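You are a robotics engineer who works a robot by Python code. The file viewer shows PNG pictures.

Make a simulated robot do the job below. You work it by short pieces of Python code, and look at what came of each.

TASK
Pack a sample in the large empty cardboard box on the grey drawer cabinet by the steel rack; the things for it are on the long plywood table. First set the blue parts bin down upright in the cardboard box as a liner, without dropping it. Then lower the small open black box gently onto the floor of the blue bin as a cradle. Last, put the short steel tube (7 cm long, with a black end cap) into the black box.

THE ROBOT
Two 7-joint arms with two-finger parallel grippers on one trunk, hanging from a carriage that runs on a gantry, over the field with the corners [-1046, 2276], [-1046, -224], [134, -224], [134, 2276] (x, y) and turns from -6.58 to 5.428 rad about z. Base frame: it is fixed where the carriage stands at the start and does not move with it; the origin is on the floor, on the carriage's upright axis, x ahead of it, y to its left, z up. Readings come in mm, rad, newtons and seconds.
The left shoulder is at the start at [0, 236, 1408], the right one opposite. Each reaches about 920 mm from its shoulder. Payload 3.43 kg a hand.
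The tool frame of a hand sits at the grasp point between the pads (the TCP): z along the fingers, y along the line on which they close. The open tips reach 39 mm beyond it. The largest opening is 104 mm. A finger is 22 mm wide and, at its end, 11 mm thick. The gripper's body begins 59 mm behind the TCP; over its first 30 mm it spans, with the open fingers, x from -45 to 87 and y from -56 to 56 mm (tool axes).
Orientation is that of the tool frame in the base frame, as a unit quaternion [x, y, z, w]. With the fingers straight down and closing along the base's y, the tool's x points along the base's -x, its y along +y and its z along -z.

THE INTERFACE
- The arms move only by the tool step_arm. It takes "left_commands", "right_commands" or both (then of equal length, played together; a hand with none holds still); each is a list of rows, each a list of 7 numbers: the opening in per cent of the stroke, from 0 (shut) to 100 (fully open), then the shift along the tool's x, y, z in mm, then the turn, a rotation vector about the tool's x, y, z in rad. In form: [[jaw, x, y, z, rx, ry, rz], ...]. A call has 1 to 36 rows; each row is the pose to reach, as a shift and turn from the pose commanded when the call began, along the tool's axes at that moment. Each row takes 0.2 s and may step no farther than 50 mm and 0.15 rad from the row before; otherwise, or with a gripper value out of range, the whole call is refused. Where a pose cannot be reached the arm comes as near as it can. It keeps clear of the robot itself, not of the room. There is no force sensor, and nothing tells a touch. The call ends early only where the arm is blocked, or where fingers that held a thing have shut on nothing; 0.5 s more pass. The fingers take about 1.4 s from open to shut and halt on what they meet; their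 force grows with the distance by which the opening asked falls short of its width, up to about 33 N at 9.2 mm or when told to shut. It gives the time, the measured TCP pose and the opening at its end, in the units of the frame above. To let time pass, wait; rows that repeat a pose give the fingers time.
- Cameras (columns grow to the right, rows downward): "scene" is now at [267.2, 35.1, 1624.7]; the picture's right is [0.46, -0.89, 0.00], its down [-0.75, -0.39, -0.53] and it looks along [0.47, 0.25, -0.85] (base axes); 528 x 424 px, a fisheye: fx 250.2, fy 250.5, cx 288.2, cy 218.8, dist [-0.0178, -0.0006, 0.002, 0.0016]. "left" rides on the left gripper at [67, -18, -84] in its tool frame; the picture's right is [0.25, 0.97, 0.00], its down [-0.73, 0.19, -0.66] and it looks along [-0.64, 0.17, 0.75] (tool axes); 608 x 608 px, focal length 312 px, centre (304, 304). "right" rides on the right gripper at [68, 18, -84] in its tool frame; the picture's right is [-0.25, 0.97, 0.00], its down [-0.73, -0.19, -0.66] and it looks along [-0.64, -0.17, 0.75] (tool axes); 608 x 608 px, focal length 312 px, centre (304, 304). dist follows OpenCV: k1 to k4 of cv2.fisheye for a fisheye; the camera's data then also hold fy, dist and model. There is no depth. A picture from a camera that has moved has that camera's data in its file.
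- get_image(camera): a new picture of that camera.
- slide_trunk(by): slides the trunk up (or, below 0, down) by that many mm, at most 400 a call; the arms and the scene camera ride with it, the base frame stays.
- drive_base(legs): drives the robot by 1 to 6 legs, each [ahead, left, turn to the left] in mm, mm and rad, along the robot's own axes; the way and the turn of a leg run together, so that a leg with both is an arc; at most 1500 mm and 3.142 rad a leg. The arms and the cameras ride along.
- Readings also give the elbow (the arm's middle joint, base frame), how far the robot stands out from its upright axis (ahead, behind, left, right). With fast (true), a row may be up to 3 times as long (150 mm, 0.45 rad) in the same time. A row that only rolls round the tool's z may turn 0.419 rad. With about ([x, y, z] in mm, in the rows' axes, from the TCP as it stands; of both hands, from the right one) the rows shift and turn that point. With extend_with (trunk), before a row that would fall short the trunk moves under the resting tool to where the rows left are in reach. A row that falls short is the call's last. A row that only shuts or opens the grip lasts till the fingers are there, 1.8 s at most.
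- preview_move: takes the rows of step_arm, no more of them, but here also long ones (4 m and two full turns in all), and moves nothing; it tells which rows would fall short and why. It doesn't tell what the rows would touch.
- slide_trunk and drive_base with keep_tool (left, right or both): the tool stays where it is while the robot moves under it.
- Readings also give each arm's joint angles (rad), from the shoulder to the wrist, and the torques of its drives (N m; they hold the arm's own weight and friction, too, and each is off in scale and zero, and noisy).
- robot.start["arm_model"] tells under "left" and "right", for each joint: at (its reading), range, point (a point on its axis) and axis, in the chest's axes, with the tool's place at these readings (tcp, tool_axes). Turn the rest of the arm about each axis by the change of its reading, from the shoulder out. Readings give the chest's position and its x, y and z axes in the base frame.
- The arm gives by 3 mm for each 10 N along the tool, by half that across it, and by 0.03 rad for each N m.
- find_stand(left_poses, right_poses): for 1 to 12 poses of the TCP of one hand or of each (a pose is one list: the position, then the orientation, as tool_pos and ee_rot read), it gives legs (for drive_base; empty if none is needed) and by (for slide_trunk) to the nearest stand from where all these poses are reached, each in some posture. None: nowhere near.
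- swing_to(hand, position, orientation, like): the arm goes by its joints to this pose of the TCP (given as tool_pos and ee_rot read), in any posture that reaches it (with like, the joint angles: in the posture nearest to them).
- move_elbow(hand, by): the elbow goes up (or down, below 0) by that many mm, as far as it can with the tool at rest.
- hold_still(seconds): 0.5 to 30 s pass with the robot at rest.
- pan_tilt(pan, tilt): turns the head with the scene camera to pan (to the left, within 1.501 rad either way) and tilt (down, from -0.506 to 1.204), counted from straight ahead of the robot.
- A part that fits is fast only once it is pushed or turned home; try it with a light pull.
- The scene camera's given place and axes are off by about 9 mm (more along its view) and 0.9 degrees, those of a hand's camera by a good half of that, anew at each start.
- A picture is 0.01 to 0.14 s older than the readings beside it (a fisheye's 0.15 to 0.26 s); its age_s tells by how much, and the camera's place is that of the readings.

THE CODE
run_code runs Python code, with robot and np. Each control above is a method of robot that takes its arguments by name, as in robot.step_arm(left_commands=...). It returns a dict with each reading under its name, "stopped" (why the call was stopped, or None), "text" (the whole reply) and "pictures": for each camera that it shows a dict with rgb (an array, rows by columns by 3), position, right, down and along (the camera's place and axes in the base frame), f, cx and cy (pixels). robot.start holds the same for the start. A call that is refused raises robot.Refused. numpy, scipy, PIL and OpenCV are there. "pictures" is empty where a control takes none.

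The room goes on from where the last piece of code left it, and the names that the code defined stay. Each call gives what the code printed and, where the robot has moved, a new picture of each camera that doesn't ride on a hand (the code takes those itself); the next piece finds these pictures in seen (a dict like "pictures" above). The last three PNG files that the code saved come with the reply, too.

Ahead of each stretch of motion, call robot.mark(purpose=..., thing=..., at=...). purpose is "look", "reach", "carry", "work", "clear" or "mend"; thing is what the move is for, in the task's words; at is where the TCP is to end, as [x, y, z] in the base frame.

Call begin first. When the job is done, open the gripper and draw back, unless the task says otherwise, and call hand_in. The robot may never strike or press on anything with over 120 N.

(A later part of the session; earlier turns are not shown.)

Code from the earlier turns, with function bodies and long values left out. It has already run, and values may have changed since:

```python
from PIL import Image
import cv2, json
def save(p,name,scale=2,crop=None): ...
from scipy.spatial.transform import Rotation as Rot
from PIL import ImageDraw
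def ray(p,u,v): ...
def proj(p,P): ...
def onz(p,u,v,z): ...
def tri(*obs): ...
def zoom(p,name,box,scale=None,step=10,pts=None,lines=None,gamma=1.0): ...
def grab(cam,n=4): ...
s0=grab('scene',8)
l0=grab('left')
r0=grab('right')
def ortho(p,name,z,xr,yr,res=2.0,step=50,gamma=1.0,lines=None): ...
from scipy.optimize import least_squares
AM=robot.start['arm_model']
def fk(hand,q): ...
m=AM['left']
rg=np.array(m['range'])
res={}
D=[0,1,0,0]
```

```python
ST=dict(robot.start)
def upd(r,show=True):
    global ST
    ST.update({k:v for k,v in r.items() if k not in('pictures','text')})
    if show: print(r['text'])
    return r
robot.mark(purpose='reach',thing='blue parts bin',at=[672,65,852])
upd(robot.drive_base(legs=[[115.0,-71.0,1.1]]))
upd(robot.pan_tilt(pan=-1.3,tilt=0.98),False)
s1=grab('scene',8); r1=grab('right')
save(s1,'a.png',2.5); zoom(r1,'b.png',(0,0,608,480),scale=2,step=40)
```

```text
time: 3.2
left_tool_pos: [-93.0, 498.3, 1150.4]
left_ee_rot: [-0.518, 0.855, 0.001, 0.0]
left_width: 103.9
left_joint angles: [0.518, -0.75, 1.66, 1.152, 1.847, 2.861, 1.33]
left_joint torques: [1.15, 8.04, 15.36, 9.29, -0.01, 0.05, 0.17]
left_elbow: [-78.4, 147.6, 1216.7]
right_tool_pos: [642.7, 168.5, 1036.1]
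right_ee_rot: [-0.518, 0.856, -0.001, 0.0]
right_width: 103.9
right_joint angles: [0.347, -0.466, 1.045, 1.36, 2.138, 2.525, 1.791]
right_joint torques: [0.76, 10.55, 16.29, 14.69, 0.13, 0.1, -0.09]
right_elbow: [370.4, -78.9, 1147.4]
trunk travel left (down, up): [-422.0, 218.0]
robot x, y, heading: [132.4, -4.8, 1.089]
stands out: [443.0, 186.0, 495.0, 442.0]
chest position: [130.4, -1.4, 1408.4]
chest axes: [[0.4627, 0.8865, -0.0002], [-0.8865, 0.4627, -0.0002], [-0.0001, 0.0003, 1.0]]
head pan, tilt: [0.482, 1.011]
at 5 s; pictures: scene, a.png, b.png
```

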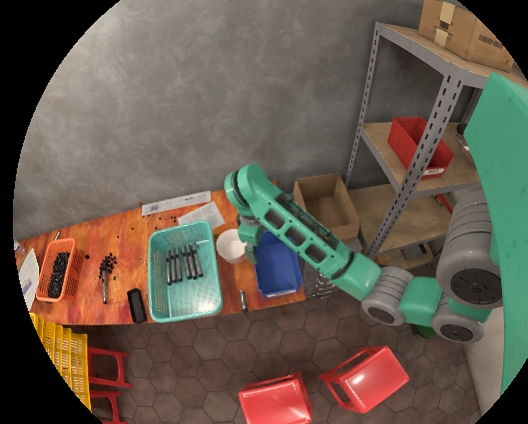

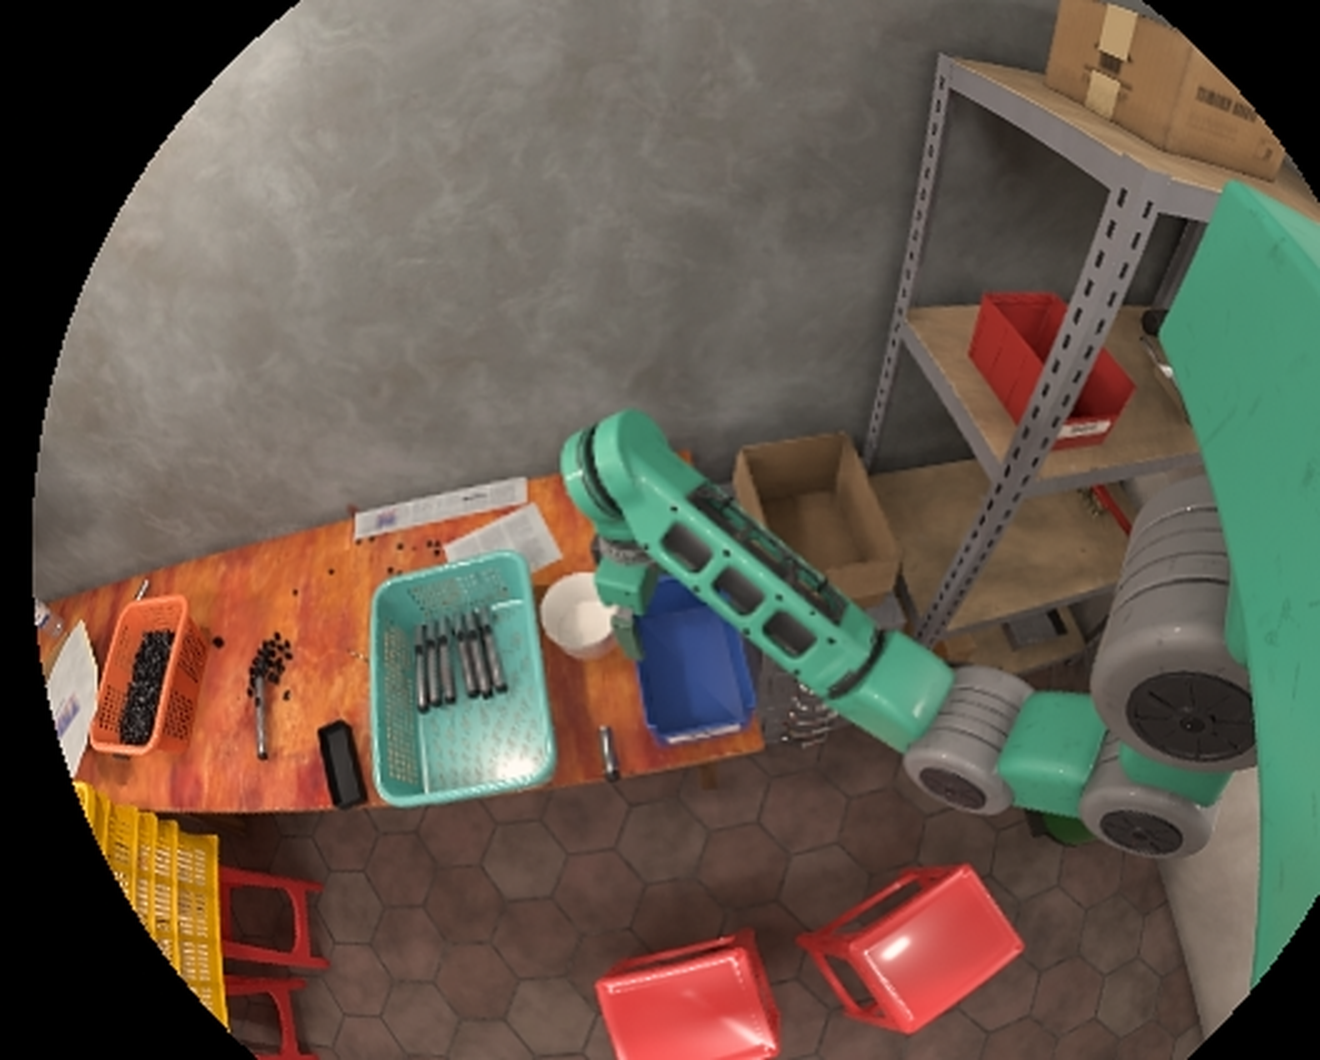

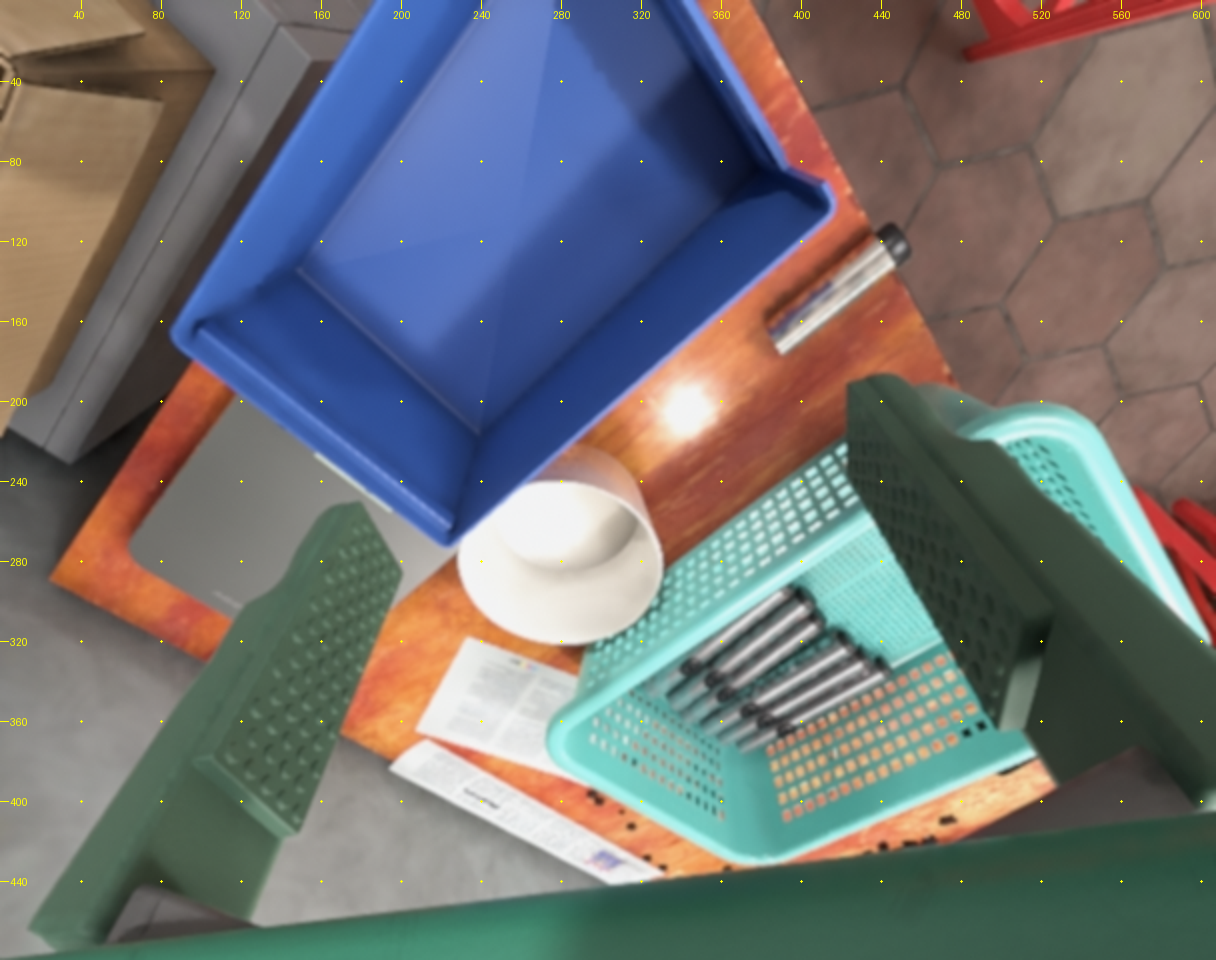

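```python
print({k:v for k,v in s1.items() if k!='rgb'})
print('bin FL',tri((r1,224,273),(l0,128,346)),tri((r1,224,273),(s0,311,206)))
print('bin FR',tri((r1,84.5,168),(s0,345.5,221.5)))
print('bin NL',tri((r1,416,104),(s0,284,255.5)))
print('table FR',tri((r1,24,288.5),(l0,100.5,383.5)),tri((r1,24,288.5),(s0,366.5,182)))
print('tube cap',tri((r1,446,122),(l0,187,202)),'end',tri((r1,387,171),(l0,186,242)))
print('cab NL',tri((r1,138,11.5),(r0,543,250.5)),tri((r1,138,11.5),(s0,344.5,264.5)))
print('cab FL',tri((r1,34,231),(s0,370,200)))
print('box NL bottom',onz(r1,106.5,34.5,607))
print('box NL rim',tri((r1,4,36),(s0,365.5,242)))
ortho(r1,'a.png',848,(500,860),(0,330),res=3)
ortho(r1,'b.png',728,(500,860),(0,330),res=3)
zoom(s1,'c.png',(230,160,380,320))
```

```text
{'position': array([ 299.2,  160. , 1627.3]), 'right': array([-0.209, -0.978,  0.   ]), 'down': array([-0.811,  0.173, -0.559]), 'along': array([ 0.547, -0.117, -0.829]), 'f': 250.2, 'cx': 288.2, 'cy': 218.8, 'fy': 250.5, 'dist': array([-0.018, -0.001,  0.002,  0.002]), 'model': 'fisheye', 'age_s': 0.184}
bin FL (array([789.172, 203.838, 844.965]), [2.8, 2.8]) (array([827.597, 222.12 , 793.408]), [1.0, 1.0])
bin FR (array([766.473,  65.421, 880.54 ]), [1.3, 1.3])
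bin NL (array([562.099, 204.388, 849.04 ]), [0.7, 0.7])
table FR (array([1142.787,   44.819,  720.086]), [3.1, 3.1]) (array([1107.903,   52.126,  750.168]), [1.6, 1.6])
tube cap (array([529.976, 276.87 , 730.988]), [1.4, 1.4]) end (array([606.058, 276.847, 733.974]), [1.5, 1.5])
cab NL (array([720.988, -19.359, 634.743]), [4.3, 4.3]) (array([705.419,  -2.001, 687.68 ]), [6.6, 6.6])
cab FL (array([1092.478,    3.679,  655.531]), [1.1, 1.1])
box NL bottom [780.807 -45.467 607.   ]
box NL rim (array([768.401, -34.896, 803.837]), [1.2, 1.2])
at 5 s; pictures: a.png, b.png, c.png
```

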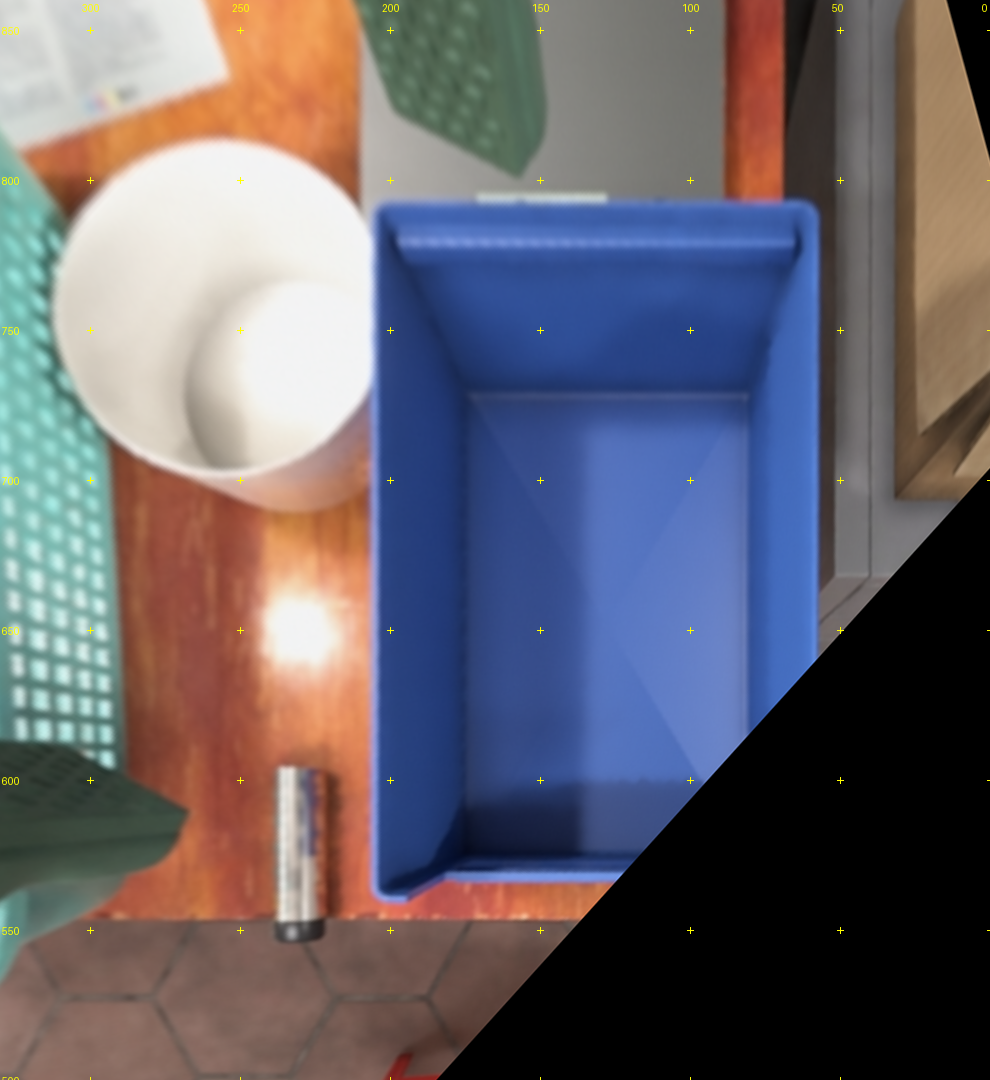

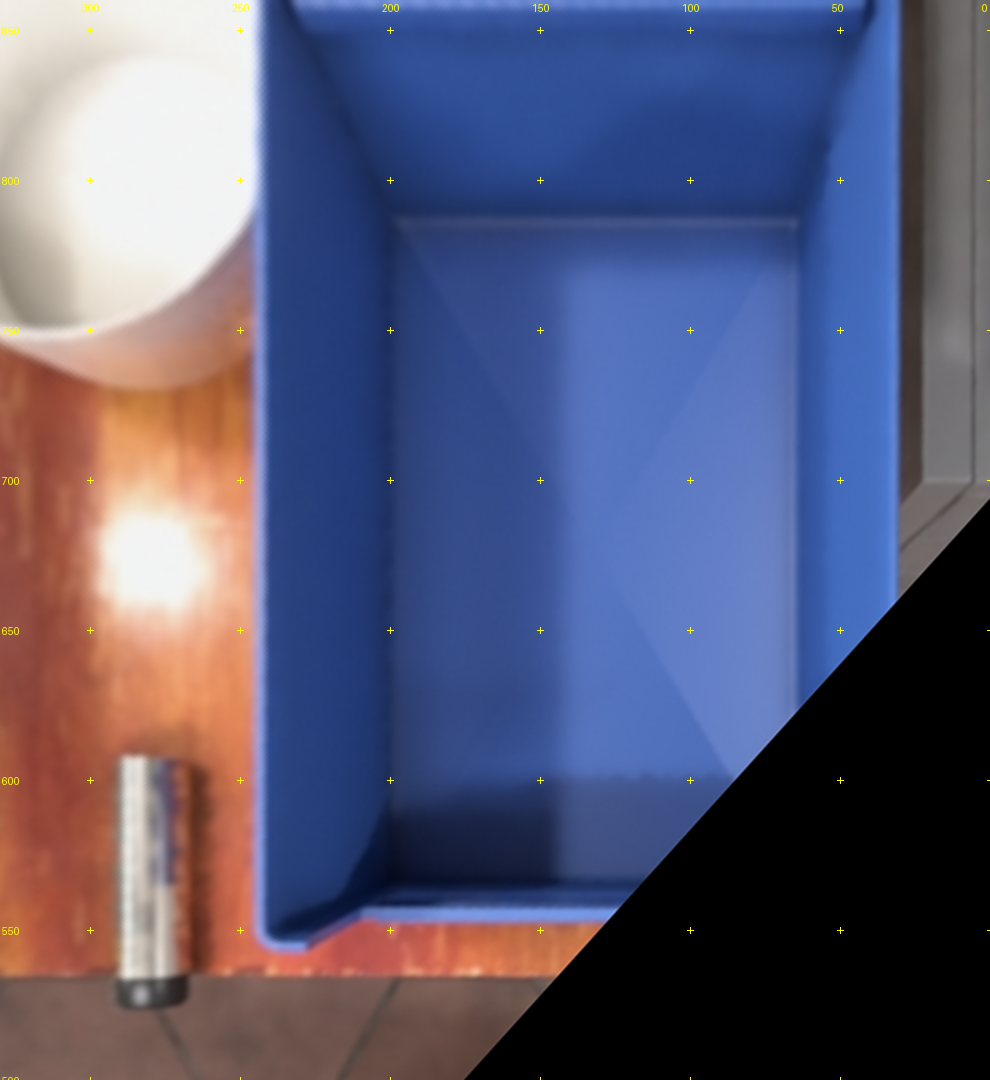

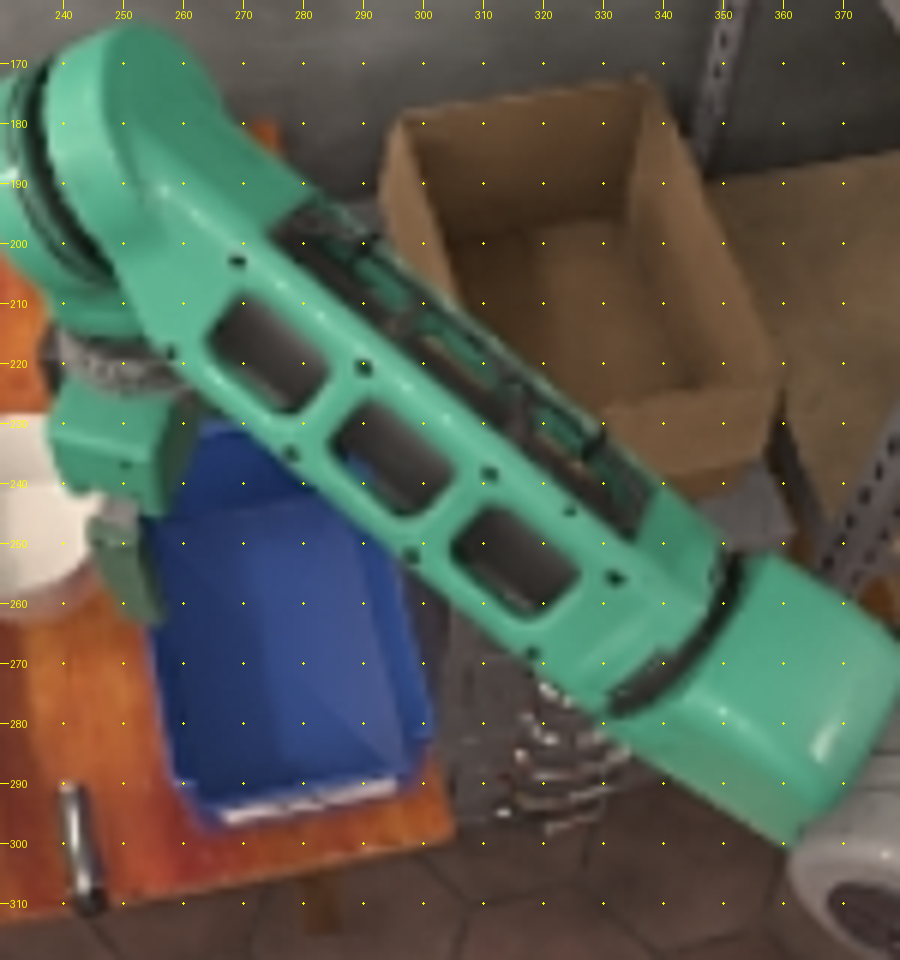

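```python
from scipy.spatial.transform import Slerp
def down(yaw=0.0): return Rot.from_euler('z',yaw)*Rot.from_quat([0,1,0,0])
def cur(hand='right'): return np.array(ST[hand+'_tool_pos'],float),Rot.from_quat(ST[hand+'_ee_rot'])
JAW={'right':100.0,'left':100.0}; CMD={'right':None}
def rounded(pts,rad):
    pts=[np.array(p,float) for p in pts]; out=[pts[0]]
    for i in range(1,len(pts)-1):
        a,b,c=pts[i-1:i+2]; la=np.linalg.norm(b-a); lc=np.linalg.norm(c-b)
        ra=min(rad,la*(0.5 if i>1 else 0.7)); rc=min(rad,lc*(0.5 if i<len(pts)-2 else 0.7))
        p0=b+(a-b)/la*ra; p2=b+(c-b)/lc*rc
        for t in np.linspace(0,1,15): out.append((1-t)**2*p0+2*t*(1-t)*b+t*t*p2)
    out.append(pts[-1]); return np.array(out)
def plan(pts,R1=None,jaw=None,v=35,w=0.12,rad=60,hand='right',nmin=2,rspan=(0,1),ramp=3):
    p0,R0=CMD[hand] if CMD.get(hand) is not None else cur(hand)
    if R1 is None: R1=R0
    j0=JAW[hand]; j1=j0 if jaw is None else jaw
    P=rounded([p0]+list(pts),rad); s=np.r_[0,np.cumsum(np.linalg.norm(np.diff(P,axis=0),axis=1))]
    rv=(R0.inv()*R1).as_rotvec(); ang=np.linalg.norm(rv)/(rspan[1]-rspan[0])
    for n in range(nmin,37):
        k=np.arange(n); sp=np.minimum(1,np.minimum((k+1)/(ramp+1),(n-k)/(ramp+1))); sp=sp/sp.sum()
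        if sp.max()*s[-1]<=v and sp.max()*ang<=w: break
    u=np.cumsum(sp); rows=[]
    for t in u:
        p=np.array([np.interp(t*s[-1],s,P[:,i]) for i in range(3)])
        tr=np.clip((t-rspan[0])/(rspan[1]-rspan[0]),0,1)
        rows.append([float(np.clip(j0+(j1-j0)*min(1,t*1.5),0,100))]+[float(x) for x in R0.inv().apply(p-p0)]+[float(x) for x in rv*tr])
    return rows,(np.array(pts[-1],float),R1),j1
def pre(pts,hand='right',**k):
    rows,_,_=plan(pts,hand=hand,**k); r=robot.preview_move(**{hand+'_commands':rows}); print(len(rows),'rows:',r['text']); return r
def brief():
    print({k:ST[k] for k in ['stopped','time','right_tool_pos','right_ee_rot','right_width','right_joint angles','right_joint torques','right_elbow','chest position','robot x, y, heading']})
def go(pts,hand='right',**k):
    rows,c,j=plan(pts,hand=hand,**k); r=upd(robot.step_arm(**{hand+'_commands':rows}),False)
    JAW[hand]=j; CMD[hand]=None
    if r['stopped'] or np.linalg.norm(cur(hand)[0]-c[0])>5: print(r['text'])
    else: brief()
    return r
def grip(j,hand='right'):
    r=upd(robot.step_arm(**{hand+'_commands':[[j,0,0,0,0,0,0]]}),False); JAW[hand]=j; brief(); return r
r=pre([[682,61,1036]],R1=down(0),jaw=38); print(r.keys())
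```

```text
13 rows: every row is in reach
dict_keys(['stopped', 'text', 'every row is in reach', 'pictures'])
at 5 s; pictures: scene
```

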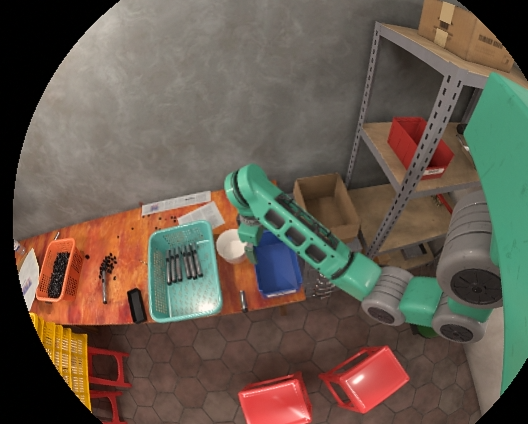

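```python
robot.mark(purpose='reach',thing='blue parts bin',at=[682,61,851])
go([[682,61,1036]],R1=down(0),jaw=38)
r2=grab('right'); s2=grab('scene',8)
zoom(r2,'a.png',(0,0,608,480),scale=2,step=40)
zoom(r2,'b.png',(0,100,260,400),step=10)
```

```text
{'stopped': None, 'time': 8.5, 'right_tool_pos': [682.5, 59.4, 1035.0], 'right_ee_rot': [0.002, 1.0, 0.0, 0.003], 'right_width': 39.1, 'right_joint angles': [0.628, -0.482, 0.881, 1.592, 2.044, 2.634, 2.512], 'right_joint torques': [0.15, 9.82, 15.27, 14.63, 0.13, 0.05, -0.09], 'right_elbow': [359.8, -98.8, 1132.8], 'chest position': [130.3, -1.1, 1408.4], 'robot x, y, heading': [132.5, -4.7, 1.09]}
at 9 s; pictures: scene, a.png, b.png
```

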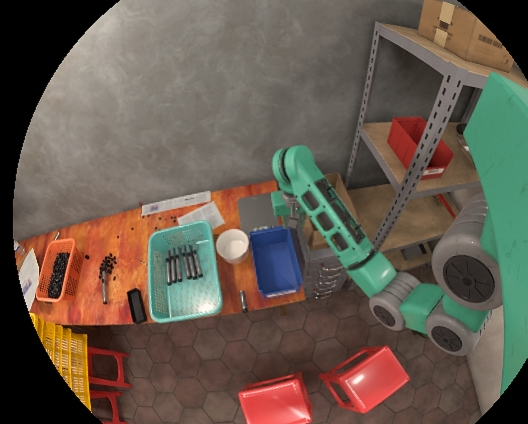

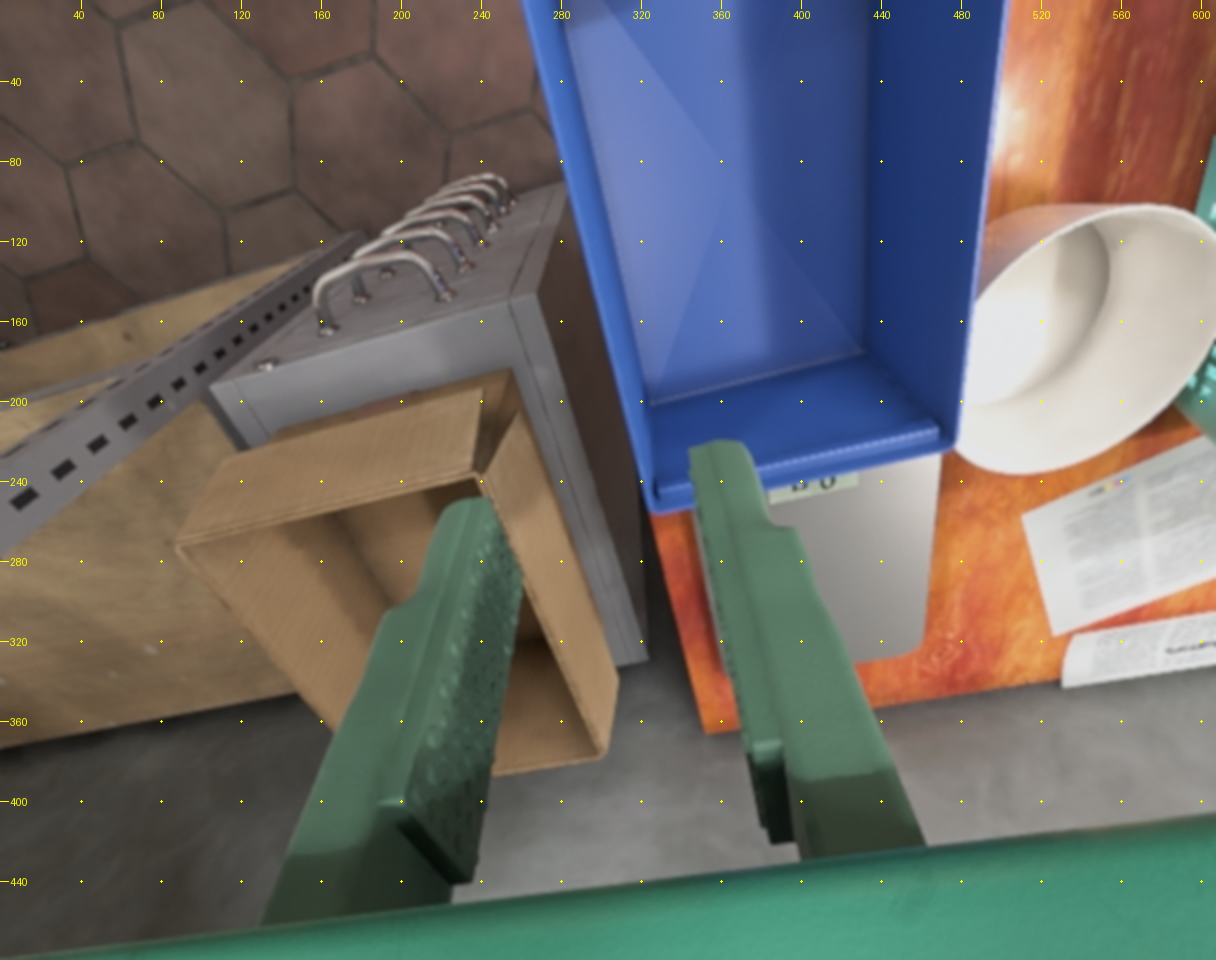

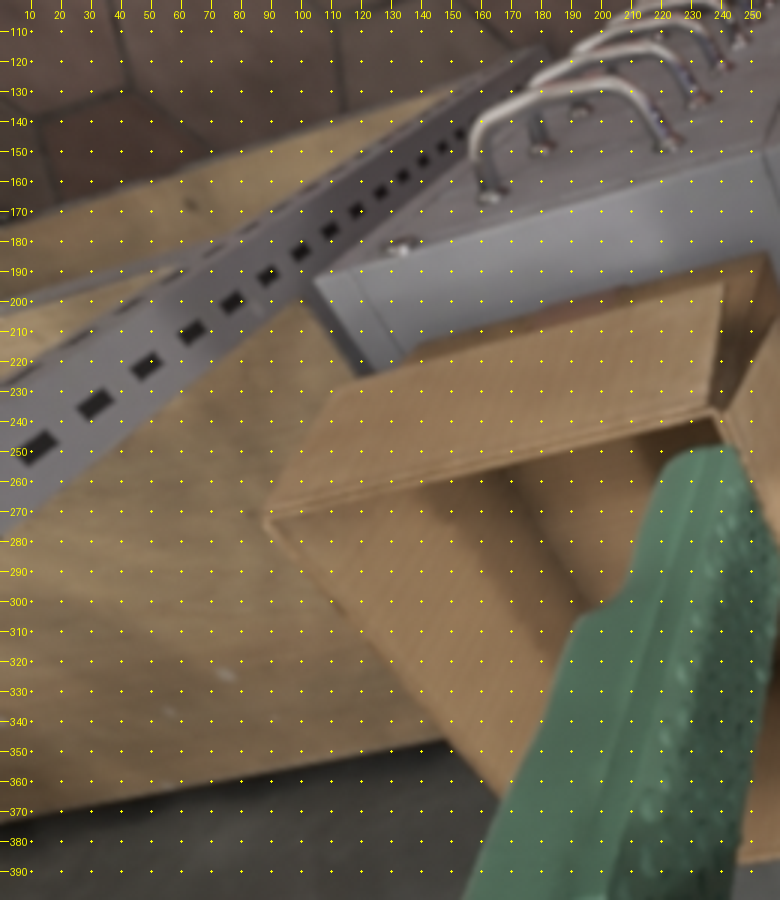

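```python
print('box NR inner',tri((r2,90.5,272.5),(r0,437,361.5)))
print('box NL inner',tri((r2,236,238),(r1,1,37)), onz(r2,236,238,778))
print('box FL inner',onz(r2,299,376,778))
print('cab NR',tri((r2,104,193),(r0,390.5,280.5)))
print('cab NL',tri((r2,267.5,146.5),(r0,543,250.5)),tri((r2,267.5,146.5),(r1,154,30),(r0,543,250.5)))
print('cab FL',tri((r2,323.5,329),(r1,34,231)))
print('box NR bottom',tri((r2,137,215),(r0,410,296)))
print('box NL bottom',tri((r2,254.5,183.5),(r1,106.5,34.5)))
print('bin floor FL',tri((r2,431,175),(r1,239,215)),'FR',tri((r2,324,201),(r1,148,134)))
print('bin lip FL',tri((r2,466,211),(r1,224,263)))
print('table FR',tri((r2,352,365.5),(r1,24,288.5),(l0,100.5,383.5)))
ortho(r2,'a.png',848,(500,860),(0,330),res=3)
ortho(r2,'b.png',778,(700,1180),(-380,60),res=2.4)
ortho(s1,'c.png',778,(700,1180),(-380,60),res=2.4)
```

```text
box NR inner (array([ 773.53 , -248.865,  791.995]), [2.1, 2.1])
box NL inner (array([778.53 , -46.532, 786.664]), [3.3, 3.3]) [779.698 -51.321 778.   ]
box FL inner [1073.748  -51.827  778.   ]
cab NR (array([ 725.277, -286.178,  621.119]), [0.6, 0.6])
cab NL (array([727.803,  -7.273, 619.291]), [1.0, 1.0]) (array([729.107,  -6.354, 617.825]), [1.9, 1.5, 0.9])
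cab FL (array([1176.901,  -17.739,  572.707]), [1.7, 1.7])
box NR bottom (array([ 769.661, -251.883,  628.548]), [0.3, 0.3])
box NL bottom (array([780.625, -47.977, 602.065]), [2.1, 2.1])
bin floor FL (array([788.579, 198.099, 719.076]), [0.5, 0.5]) FR (array([790.443,  61.496, 714.877]), [2.0, 2.0])
bin lip FL (array([783.986, 197.892, 836.533]), [3.4, 3.4])
table FR (array([1148.681,   42.574,  716.453]), [1.3, 3.5, 3.1])
at 9 s; pictures: a.png, b.png, c.png
```

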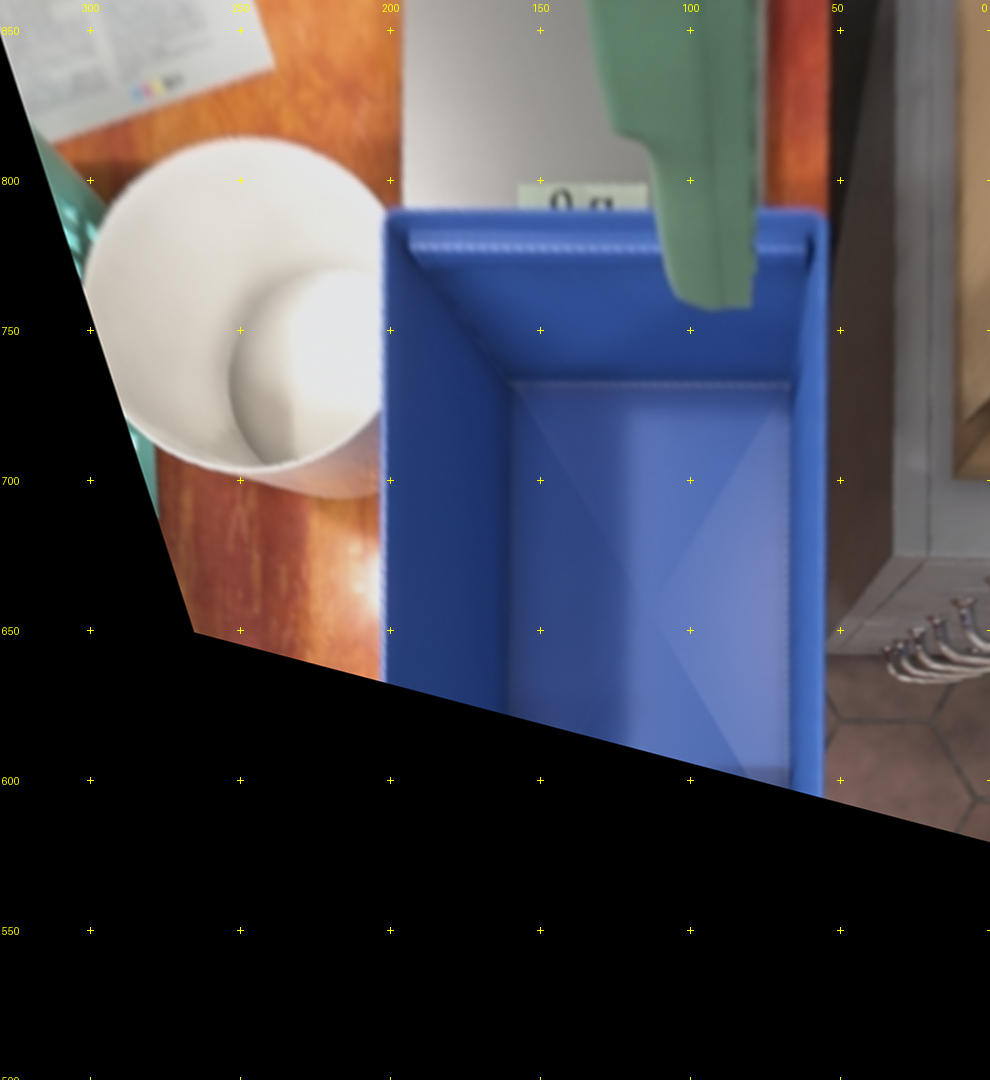

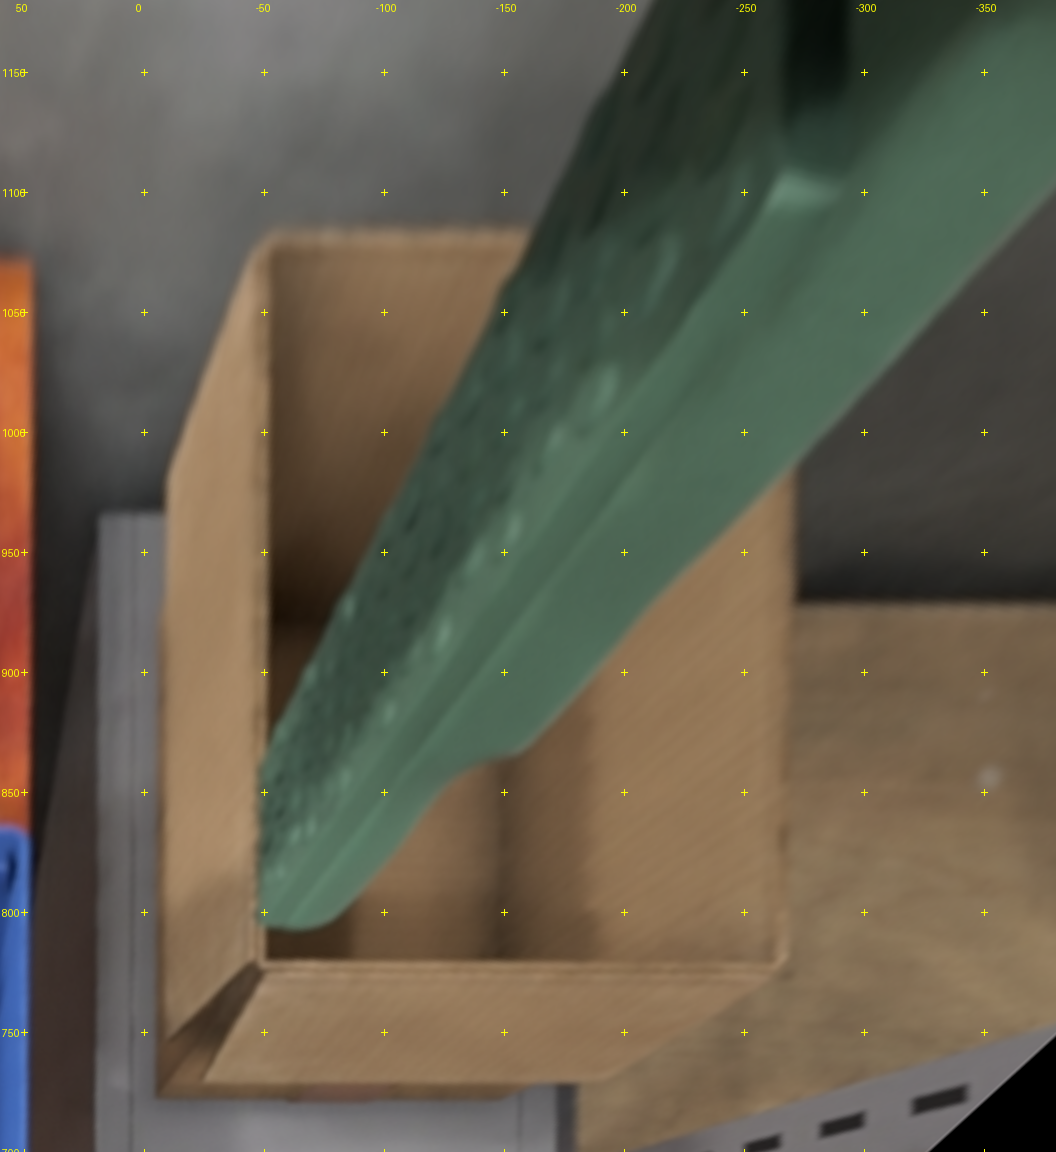

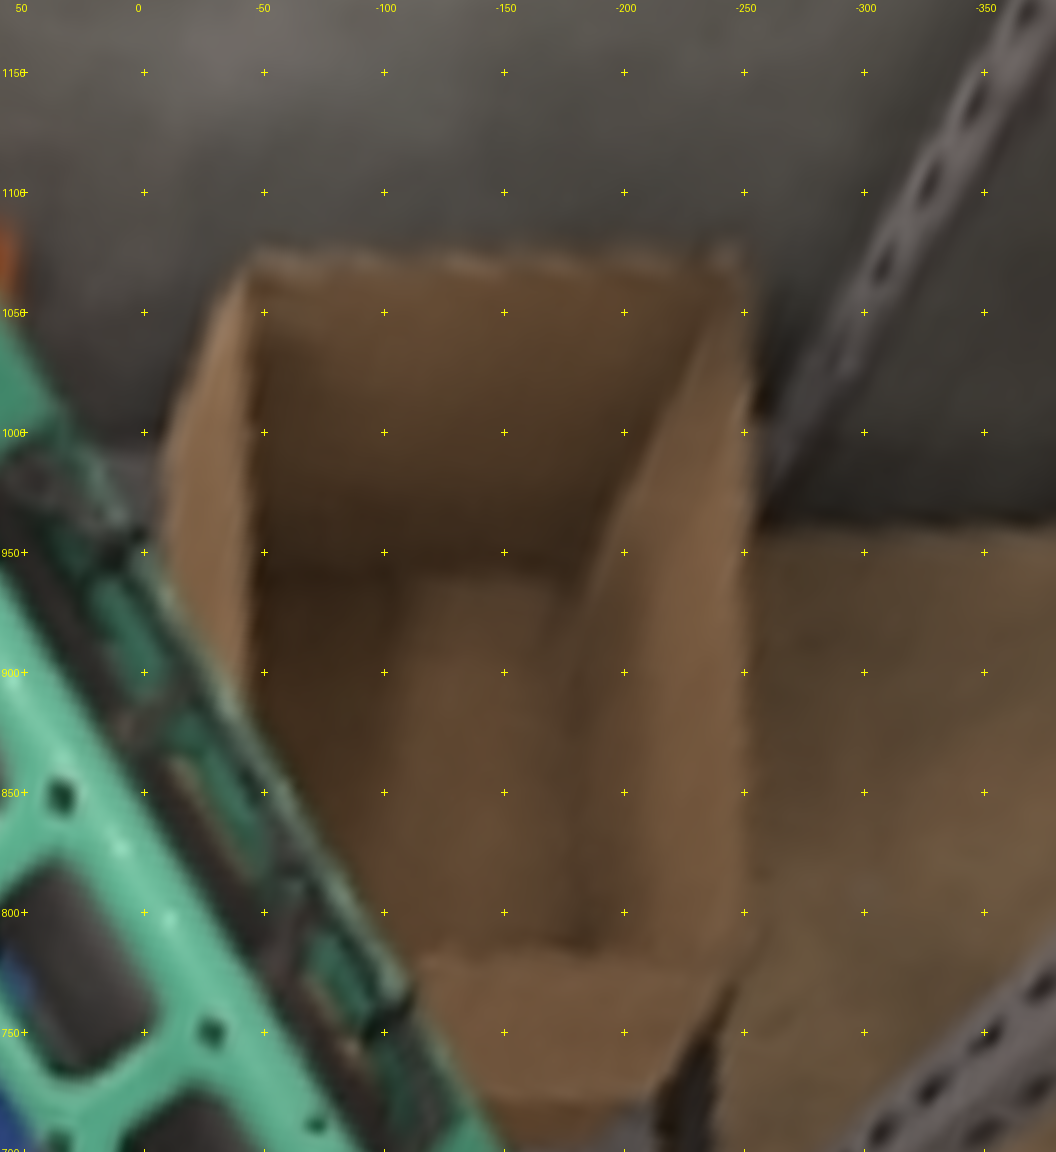

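```python
upd(robot.slide_trunk(by=-125),False); brief()
r3=grab('right'); s3=grab('scene',8)
zoom(r3,'a.png',(0,0,608,480),scale=2,step=40)
ortho(r3,'b.png',848,(560,860),(0,260),res=3)
zoom(s3,'c.png',(210,130,400,320))
```

```text
{'stopped': None, 'time': 10.7, 'right_tool_pos': [681.5, 60.0, 912.0], 'right_ee_rot': [0.002, 1.0, 0.0, 0.003], 'right_width': 39.1, 'right_joint angles': [0.628, -0.482, 0.88, 1.588, 2.054, 2.623, 2.52], 'right_joint torques': [0.32, 9.98, 15.01, 14.81, 0.16, 0.09, -0.03], 'right_elbow': [359.3, -101.0, 1008.4], 'chest position': [130.5, -2.2, 1285.7], 'robot x, y, heading': [132.5, -4.7, 1.09]}
at 11 s; pictures: scene, a.png, b.png, c.png
```

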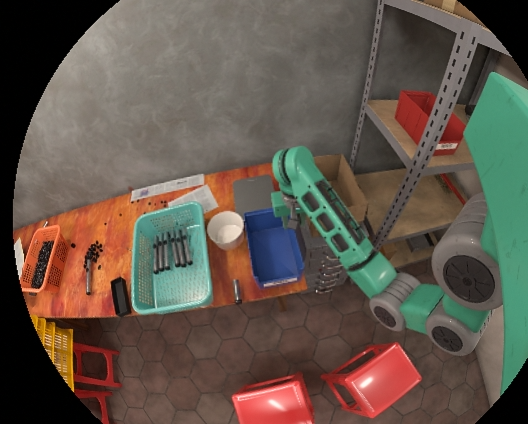

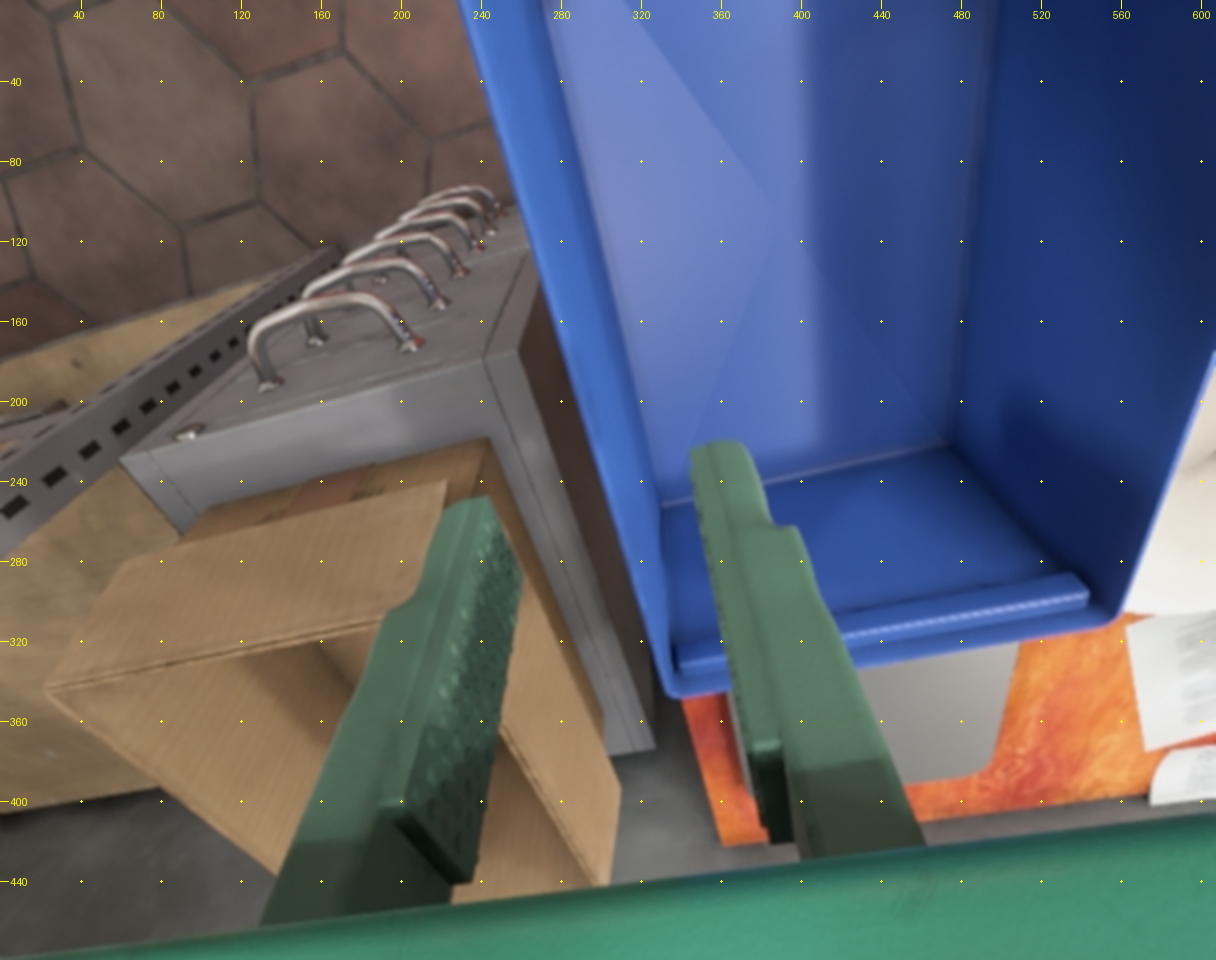

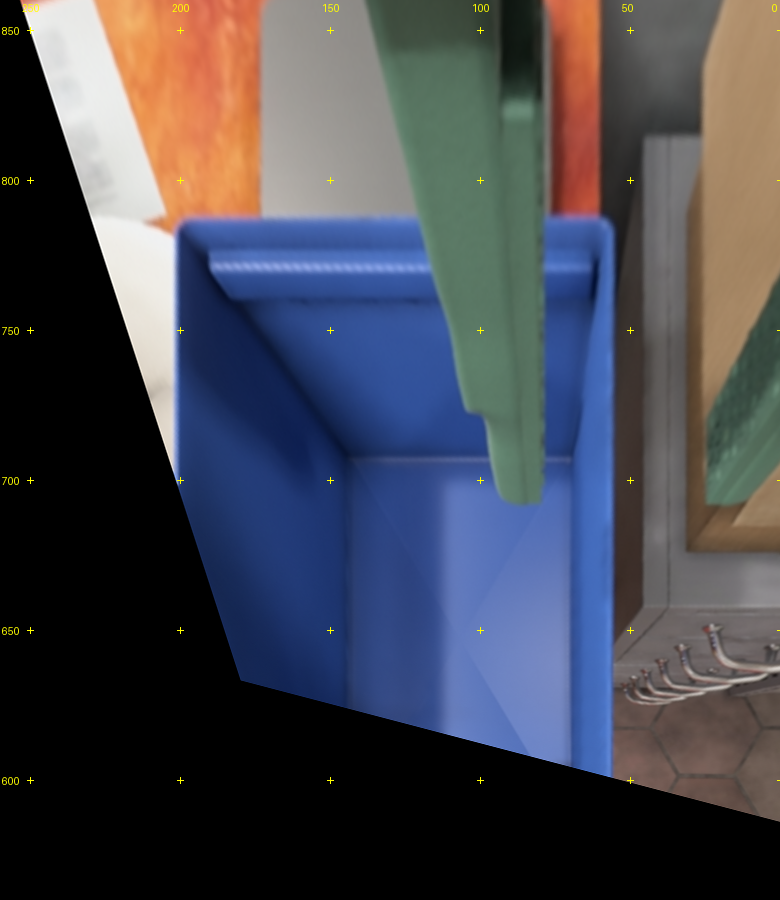

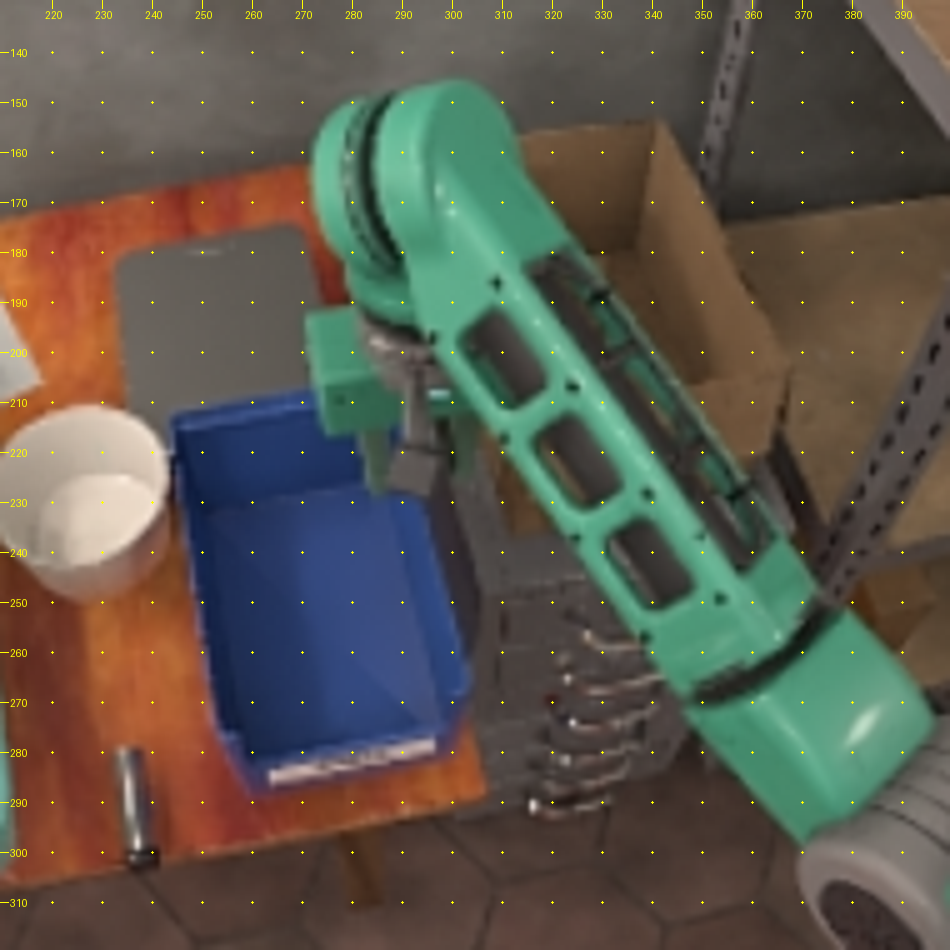

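```python
V=dict(s0=s0,s1=s1,s3=s3,l0=l0,r0=r0,r1=r1,r2=r2,r3=r3)
OBS={
'tabNR':dict(s0=(318.5,292),l0=(39.5,165.5),s1=(305,299),s3=(306.7,288.7)),
'tabFR':dict(s0=(366.5,182),l0=(100.5,383.5),r1=(24,288.5),r2=(352,365.5),r3=(361,422.5),s1=(275.5,179.3)),
'binflFL':dict(r1=(239,215),r2=(431,175),r3=(472.5,221)),
'binflFR':dict(r1=(148,134),r2=(324,201),r3=(330,251.5)),
'binlipL':dict(r2=(466.5,213),r3=(542.5,296)),
'binFL':dict(r1=(224,274),r2=(477,223.5),r3=(559,308),l0=(128,346.5),s0=(311,206),s3=(243.5,212)),
'binFR':dict(r1=(83.5,168),r2=(323.5,257),r3=(333.5,350),s0=(345.8,221.3)),
'cabNR':dict(s0=(399.5,289),r0=(390.5,280.5),r2=(104,193),r3=(59,229)),
'cabNL':dict(s0=(344.5,264.5),r0=(543,250.5),r1=(154,30),r2=(267.5,146.5),r3=(258.5,175.5)),
'cabFL':dict(s0=(370,200),r1=(34,231),r2=(323.5,329),r3=(327,373.5)),
'lock':dict(s0=(389.5,285),r0=(414,272),r2=(133,181.5),r3=(93.5,215.5)),
'boxNR':dict(s0=(411,262),r0=(437,361.5),r2=(90.5,272.5),r3=(26,346),s1=(358.5,223.5),s3=(366,203.5)),
'boxNL':dict(s0=(365.5,242),r1=(1,37),r2=(236,238)),
'boxFL':dict(s0=(383.5,191.5),s1=(296.5,179),r2=(299,376)),
'boxFR':dict(s0=(422.3,208.3),s1=(336.5,173),s3=(340.7,154.7)),
'boxNLb':dict(r1=(106.5,34.5),r2=(254.5,183.5),r3=(243,217.5)),
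'boxNRb':dict(r0=(410,296),r2=(137,215),r3=(104.5,253.5)),
'flapL':dict(r1=(72,17),r2=(240,193.5),r3=(222,239.5),s0=(357,256)),
'paper1':dict(r1=(233,318),r2=(510,257),r3=(562,313),s0=(301.5,189),s3=(218,206.5)),
'paper2':dict(r1=(207,363.5),r2=(526,317),r3=(571.5,374.5)),
'paper3':dict(r1=(194,384),r2=(530.5,343.5),r3=(574.5,402)),
'tubecap':dict(s0=(264.5,265.5),l0=(187,202),r1=(446,122),s1=(244.5,309.7),s3=(238.2,301)),
'tubeend':dict(s0=(273.3,249),l0=(186,242),r1=(387,171),s1=(241.3,290.5),s3=(235.3,279.2)),
}
def corr(p,e):
    q=dict(p); B=np.array([p['right'],p['down'],p['along']]).T
    U,_,Vt=np.linalg.svd(B); B=U@Vt
    q['position']=np.array(p['position'])+B@e[:3]; B2=B@Rot.from_rotvec(e[3:]).as_matrix()
    q['right'],q['down'],q['along']=B2.T; return q
CONS=[('tabNR','tabFR',2),('tabFR','paper1',2),('paper1','paper2',2),('paper2','paper3',2),('cabNR','cabNL',2),('cabNL','cabFL',2),('cabNL','boxNLb',2),('boxNLb','boxNRb',2),
('boxNR','boxNL',2),('boxNL','boxFL',2),('boxFL','boxFR',2),('binFL','binFR',2),('binflFL','binflFR',2),('tubecap','tubeend',2)]
def BA():
    global E,PT,EV
    names=list(OBS); vs=list(V)
    X0=np.array([tri(*[(V[v],*uv) for v,uv in OBS[n].items()])[0] for n in names])
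    sg={'s':np.array([5,5,8,.01,.01,.01]),'l':np.array([3,3,4,.006,.006,.006]),'r':np.array([3,3,4,.006,.006,.006])}
    sv=np.array([.8,.8,.8,.002,.002,.002])
    def un(x):
        E={c:x[6*i:6*i+6]*sg[c] for i,c in enumerate('slr')}
        EV={v:x[18+6*i:24+6*i]*sv for i,v in enumerate(vs)}
        return E,EV,dict(zip(names,x[18+6*len(vs):].reshape(-1,3)))
    def f(x):
        E,EV,P=un(x); C={v:corr(V[v],E[v[0]]+EV[v]) for v in vs}; r=[x[:18+6*len(vs)]]
        for n in names:
            for v,uv in OBS[n].items(): r.append((proj(C[v],P[n])-uv)/(0.6 if v[0]=='s' else 0.9))
        r.append([(P[a][k]-P[b][k])/1.0 for a,b,k in CONS])
        return np.concatenate(r)
    s=least_squares(f,np.r_[np.zeros(18+6*len(vs)),X0.ravel()],loss='soft_l1',f_scale=2,max_nfev=25)
    E,EV,PT=un(s.x); sd=np.sqrt(np.diag(np.linalg.inv(s.jac.T@s.jac)))[18+6*len(vs):].reshape(-1,3)
    print('rms',np.sqrt(np.mean(s.fun**2))); print(E)
    for n,d in zip(names,sd): print(n,PT[n].round(1),d.round(1))
BA()
p,R=cur()
for c in (r3,corr(r3,E['r'])): print([proj(c,p+R.apply(t)).round(1) for t in ([11,-19.55,39],[-11,-19.55,39],[11,19.55,39])])
```

```text
rms 0.5835565760650164
{'s': array([  0.645,   1.781, -11.571,  -0.   ,  -0.001,   0.002]), 'l': array([ 0.265,  0.318, -1.255,  0.001,  0.002, -0.003]), 'r': array([ 3.681, -2.206,  0.408,  0.001,  0.002, -0.001])}
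tabNR [531.  48. 721.] [2.  1.9 4.6]
tabFR [1138.2   48.5  721. ] [5.4 2.5 4.5]
binflFL [779.5 198.  730.8] [3.2 2.3 5.8]
binflFR [779.2  66.4 730.8] [3.1 1.6 5.9]
binlipL [778.2 198.9 839.5] [3.  2.3 4.3]
binFL [786.2 206.6 846.4] [2.2 1.7 3.6]
binFR [787.5  59.5 846.7] [2.3 1.5 3.6]
cabNR [ 724.6 -280.6  619.2] [2.1 2.6 3.9]
cabNL [725.3  -2.4 619.4] [1.7 1.7 3.9]
cabFL [1122.3   -2.6  619.4] [3.8 2.7 4. ]
lock [ 723.2 -231.9  608.2] [2.  2.4 4.1]
boxNR [ 773.  -242.8  789.2] [1.9 2.3 3.5]
boxNL [774.1 -41.  789.1] [1.9 1.7 3.6]
boxFL [1056.1  -40.5  789. ] [3.7 2.7 3.7]
boxFR [1058.4 -240.1  788.9] [4.3 3.6 3.9]
boxNLb [770.9 -38.9 619.9] [1.9 1.9 4. ]
boxNRb [ 771.7 -246.8  620.4] [2.2 2.7 4. ]
flapL [752.  -40.3 705.9] [3.6 3.4 8.5]
paper1 [938.  316.9 721. ] [3.7 2.7 4.5]
paper2 [1077.2  364.2  721. ] [5.1 3.4 4.6]
paper3 [1156.7  388.5  721.2] [6.1 3.8 4.7]
tubecap [527.4 276.3 736.3] [1.5 1.7 4.3]
tubeend [603.1 277.1 736.6] [1.7 1.7 4.3]
[array([250.2, 227.5]), array([266.9, 268.7]), array([340.2, 205.8])]
[array([240.8, 232.7]), array([258.3, 273.6]), array([330.6, 211.4])]
at 11 s; pictures: none, as the robot has not moved
```

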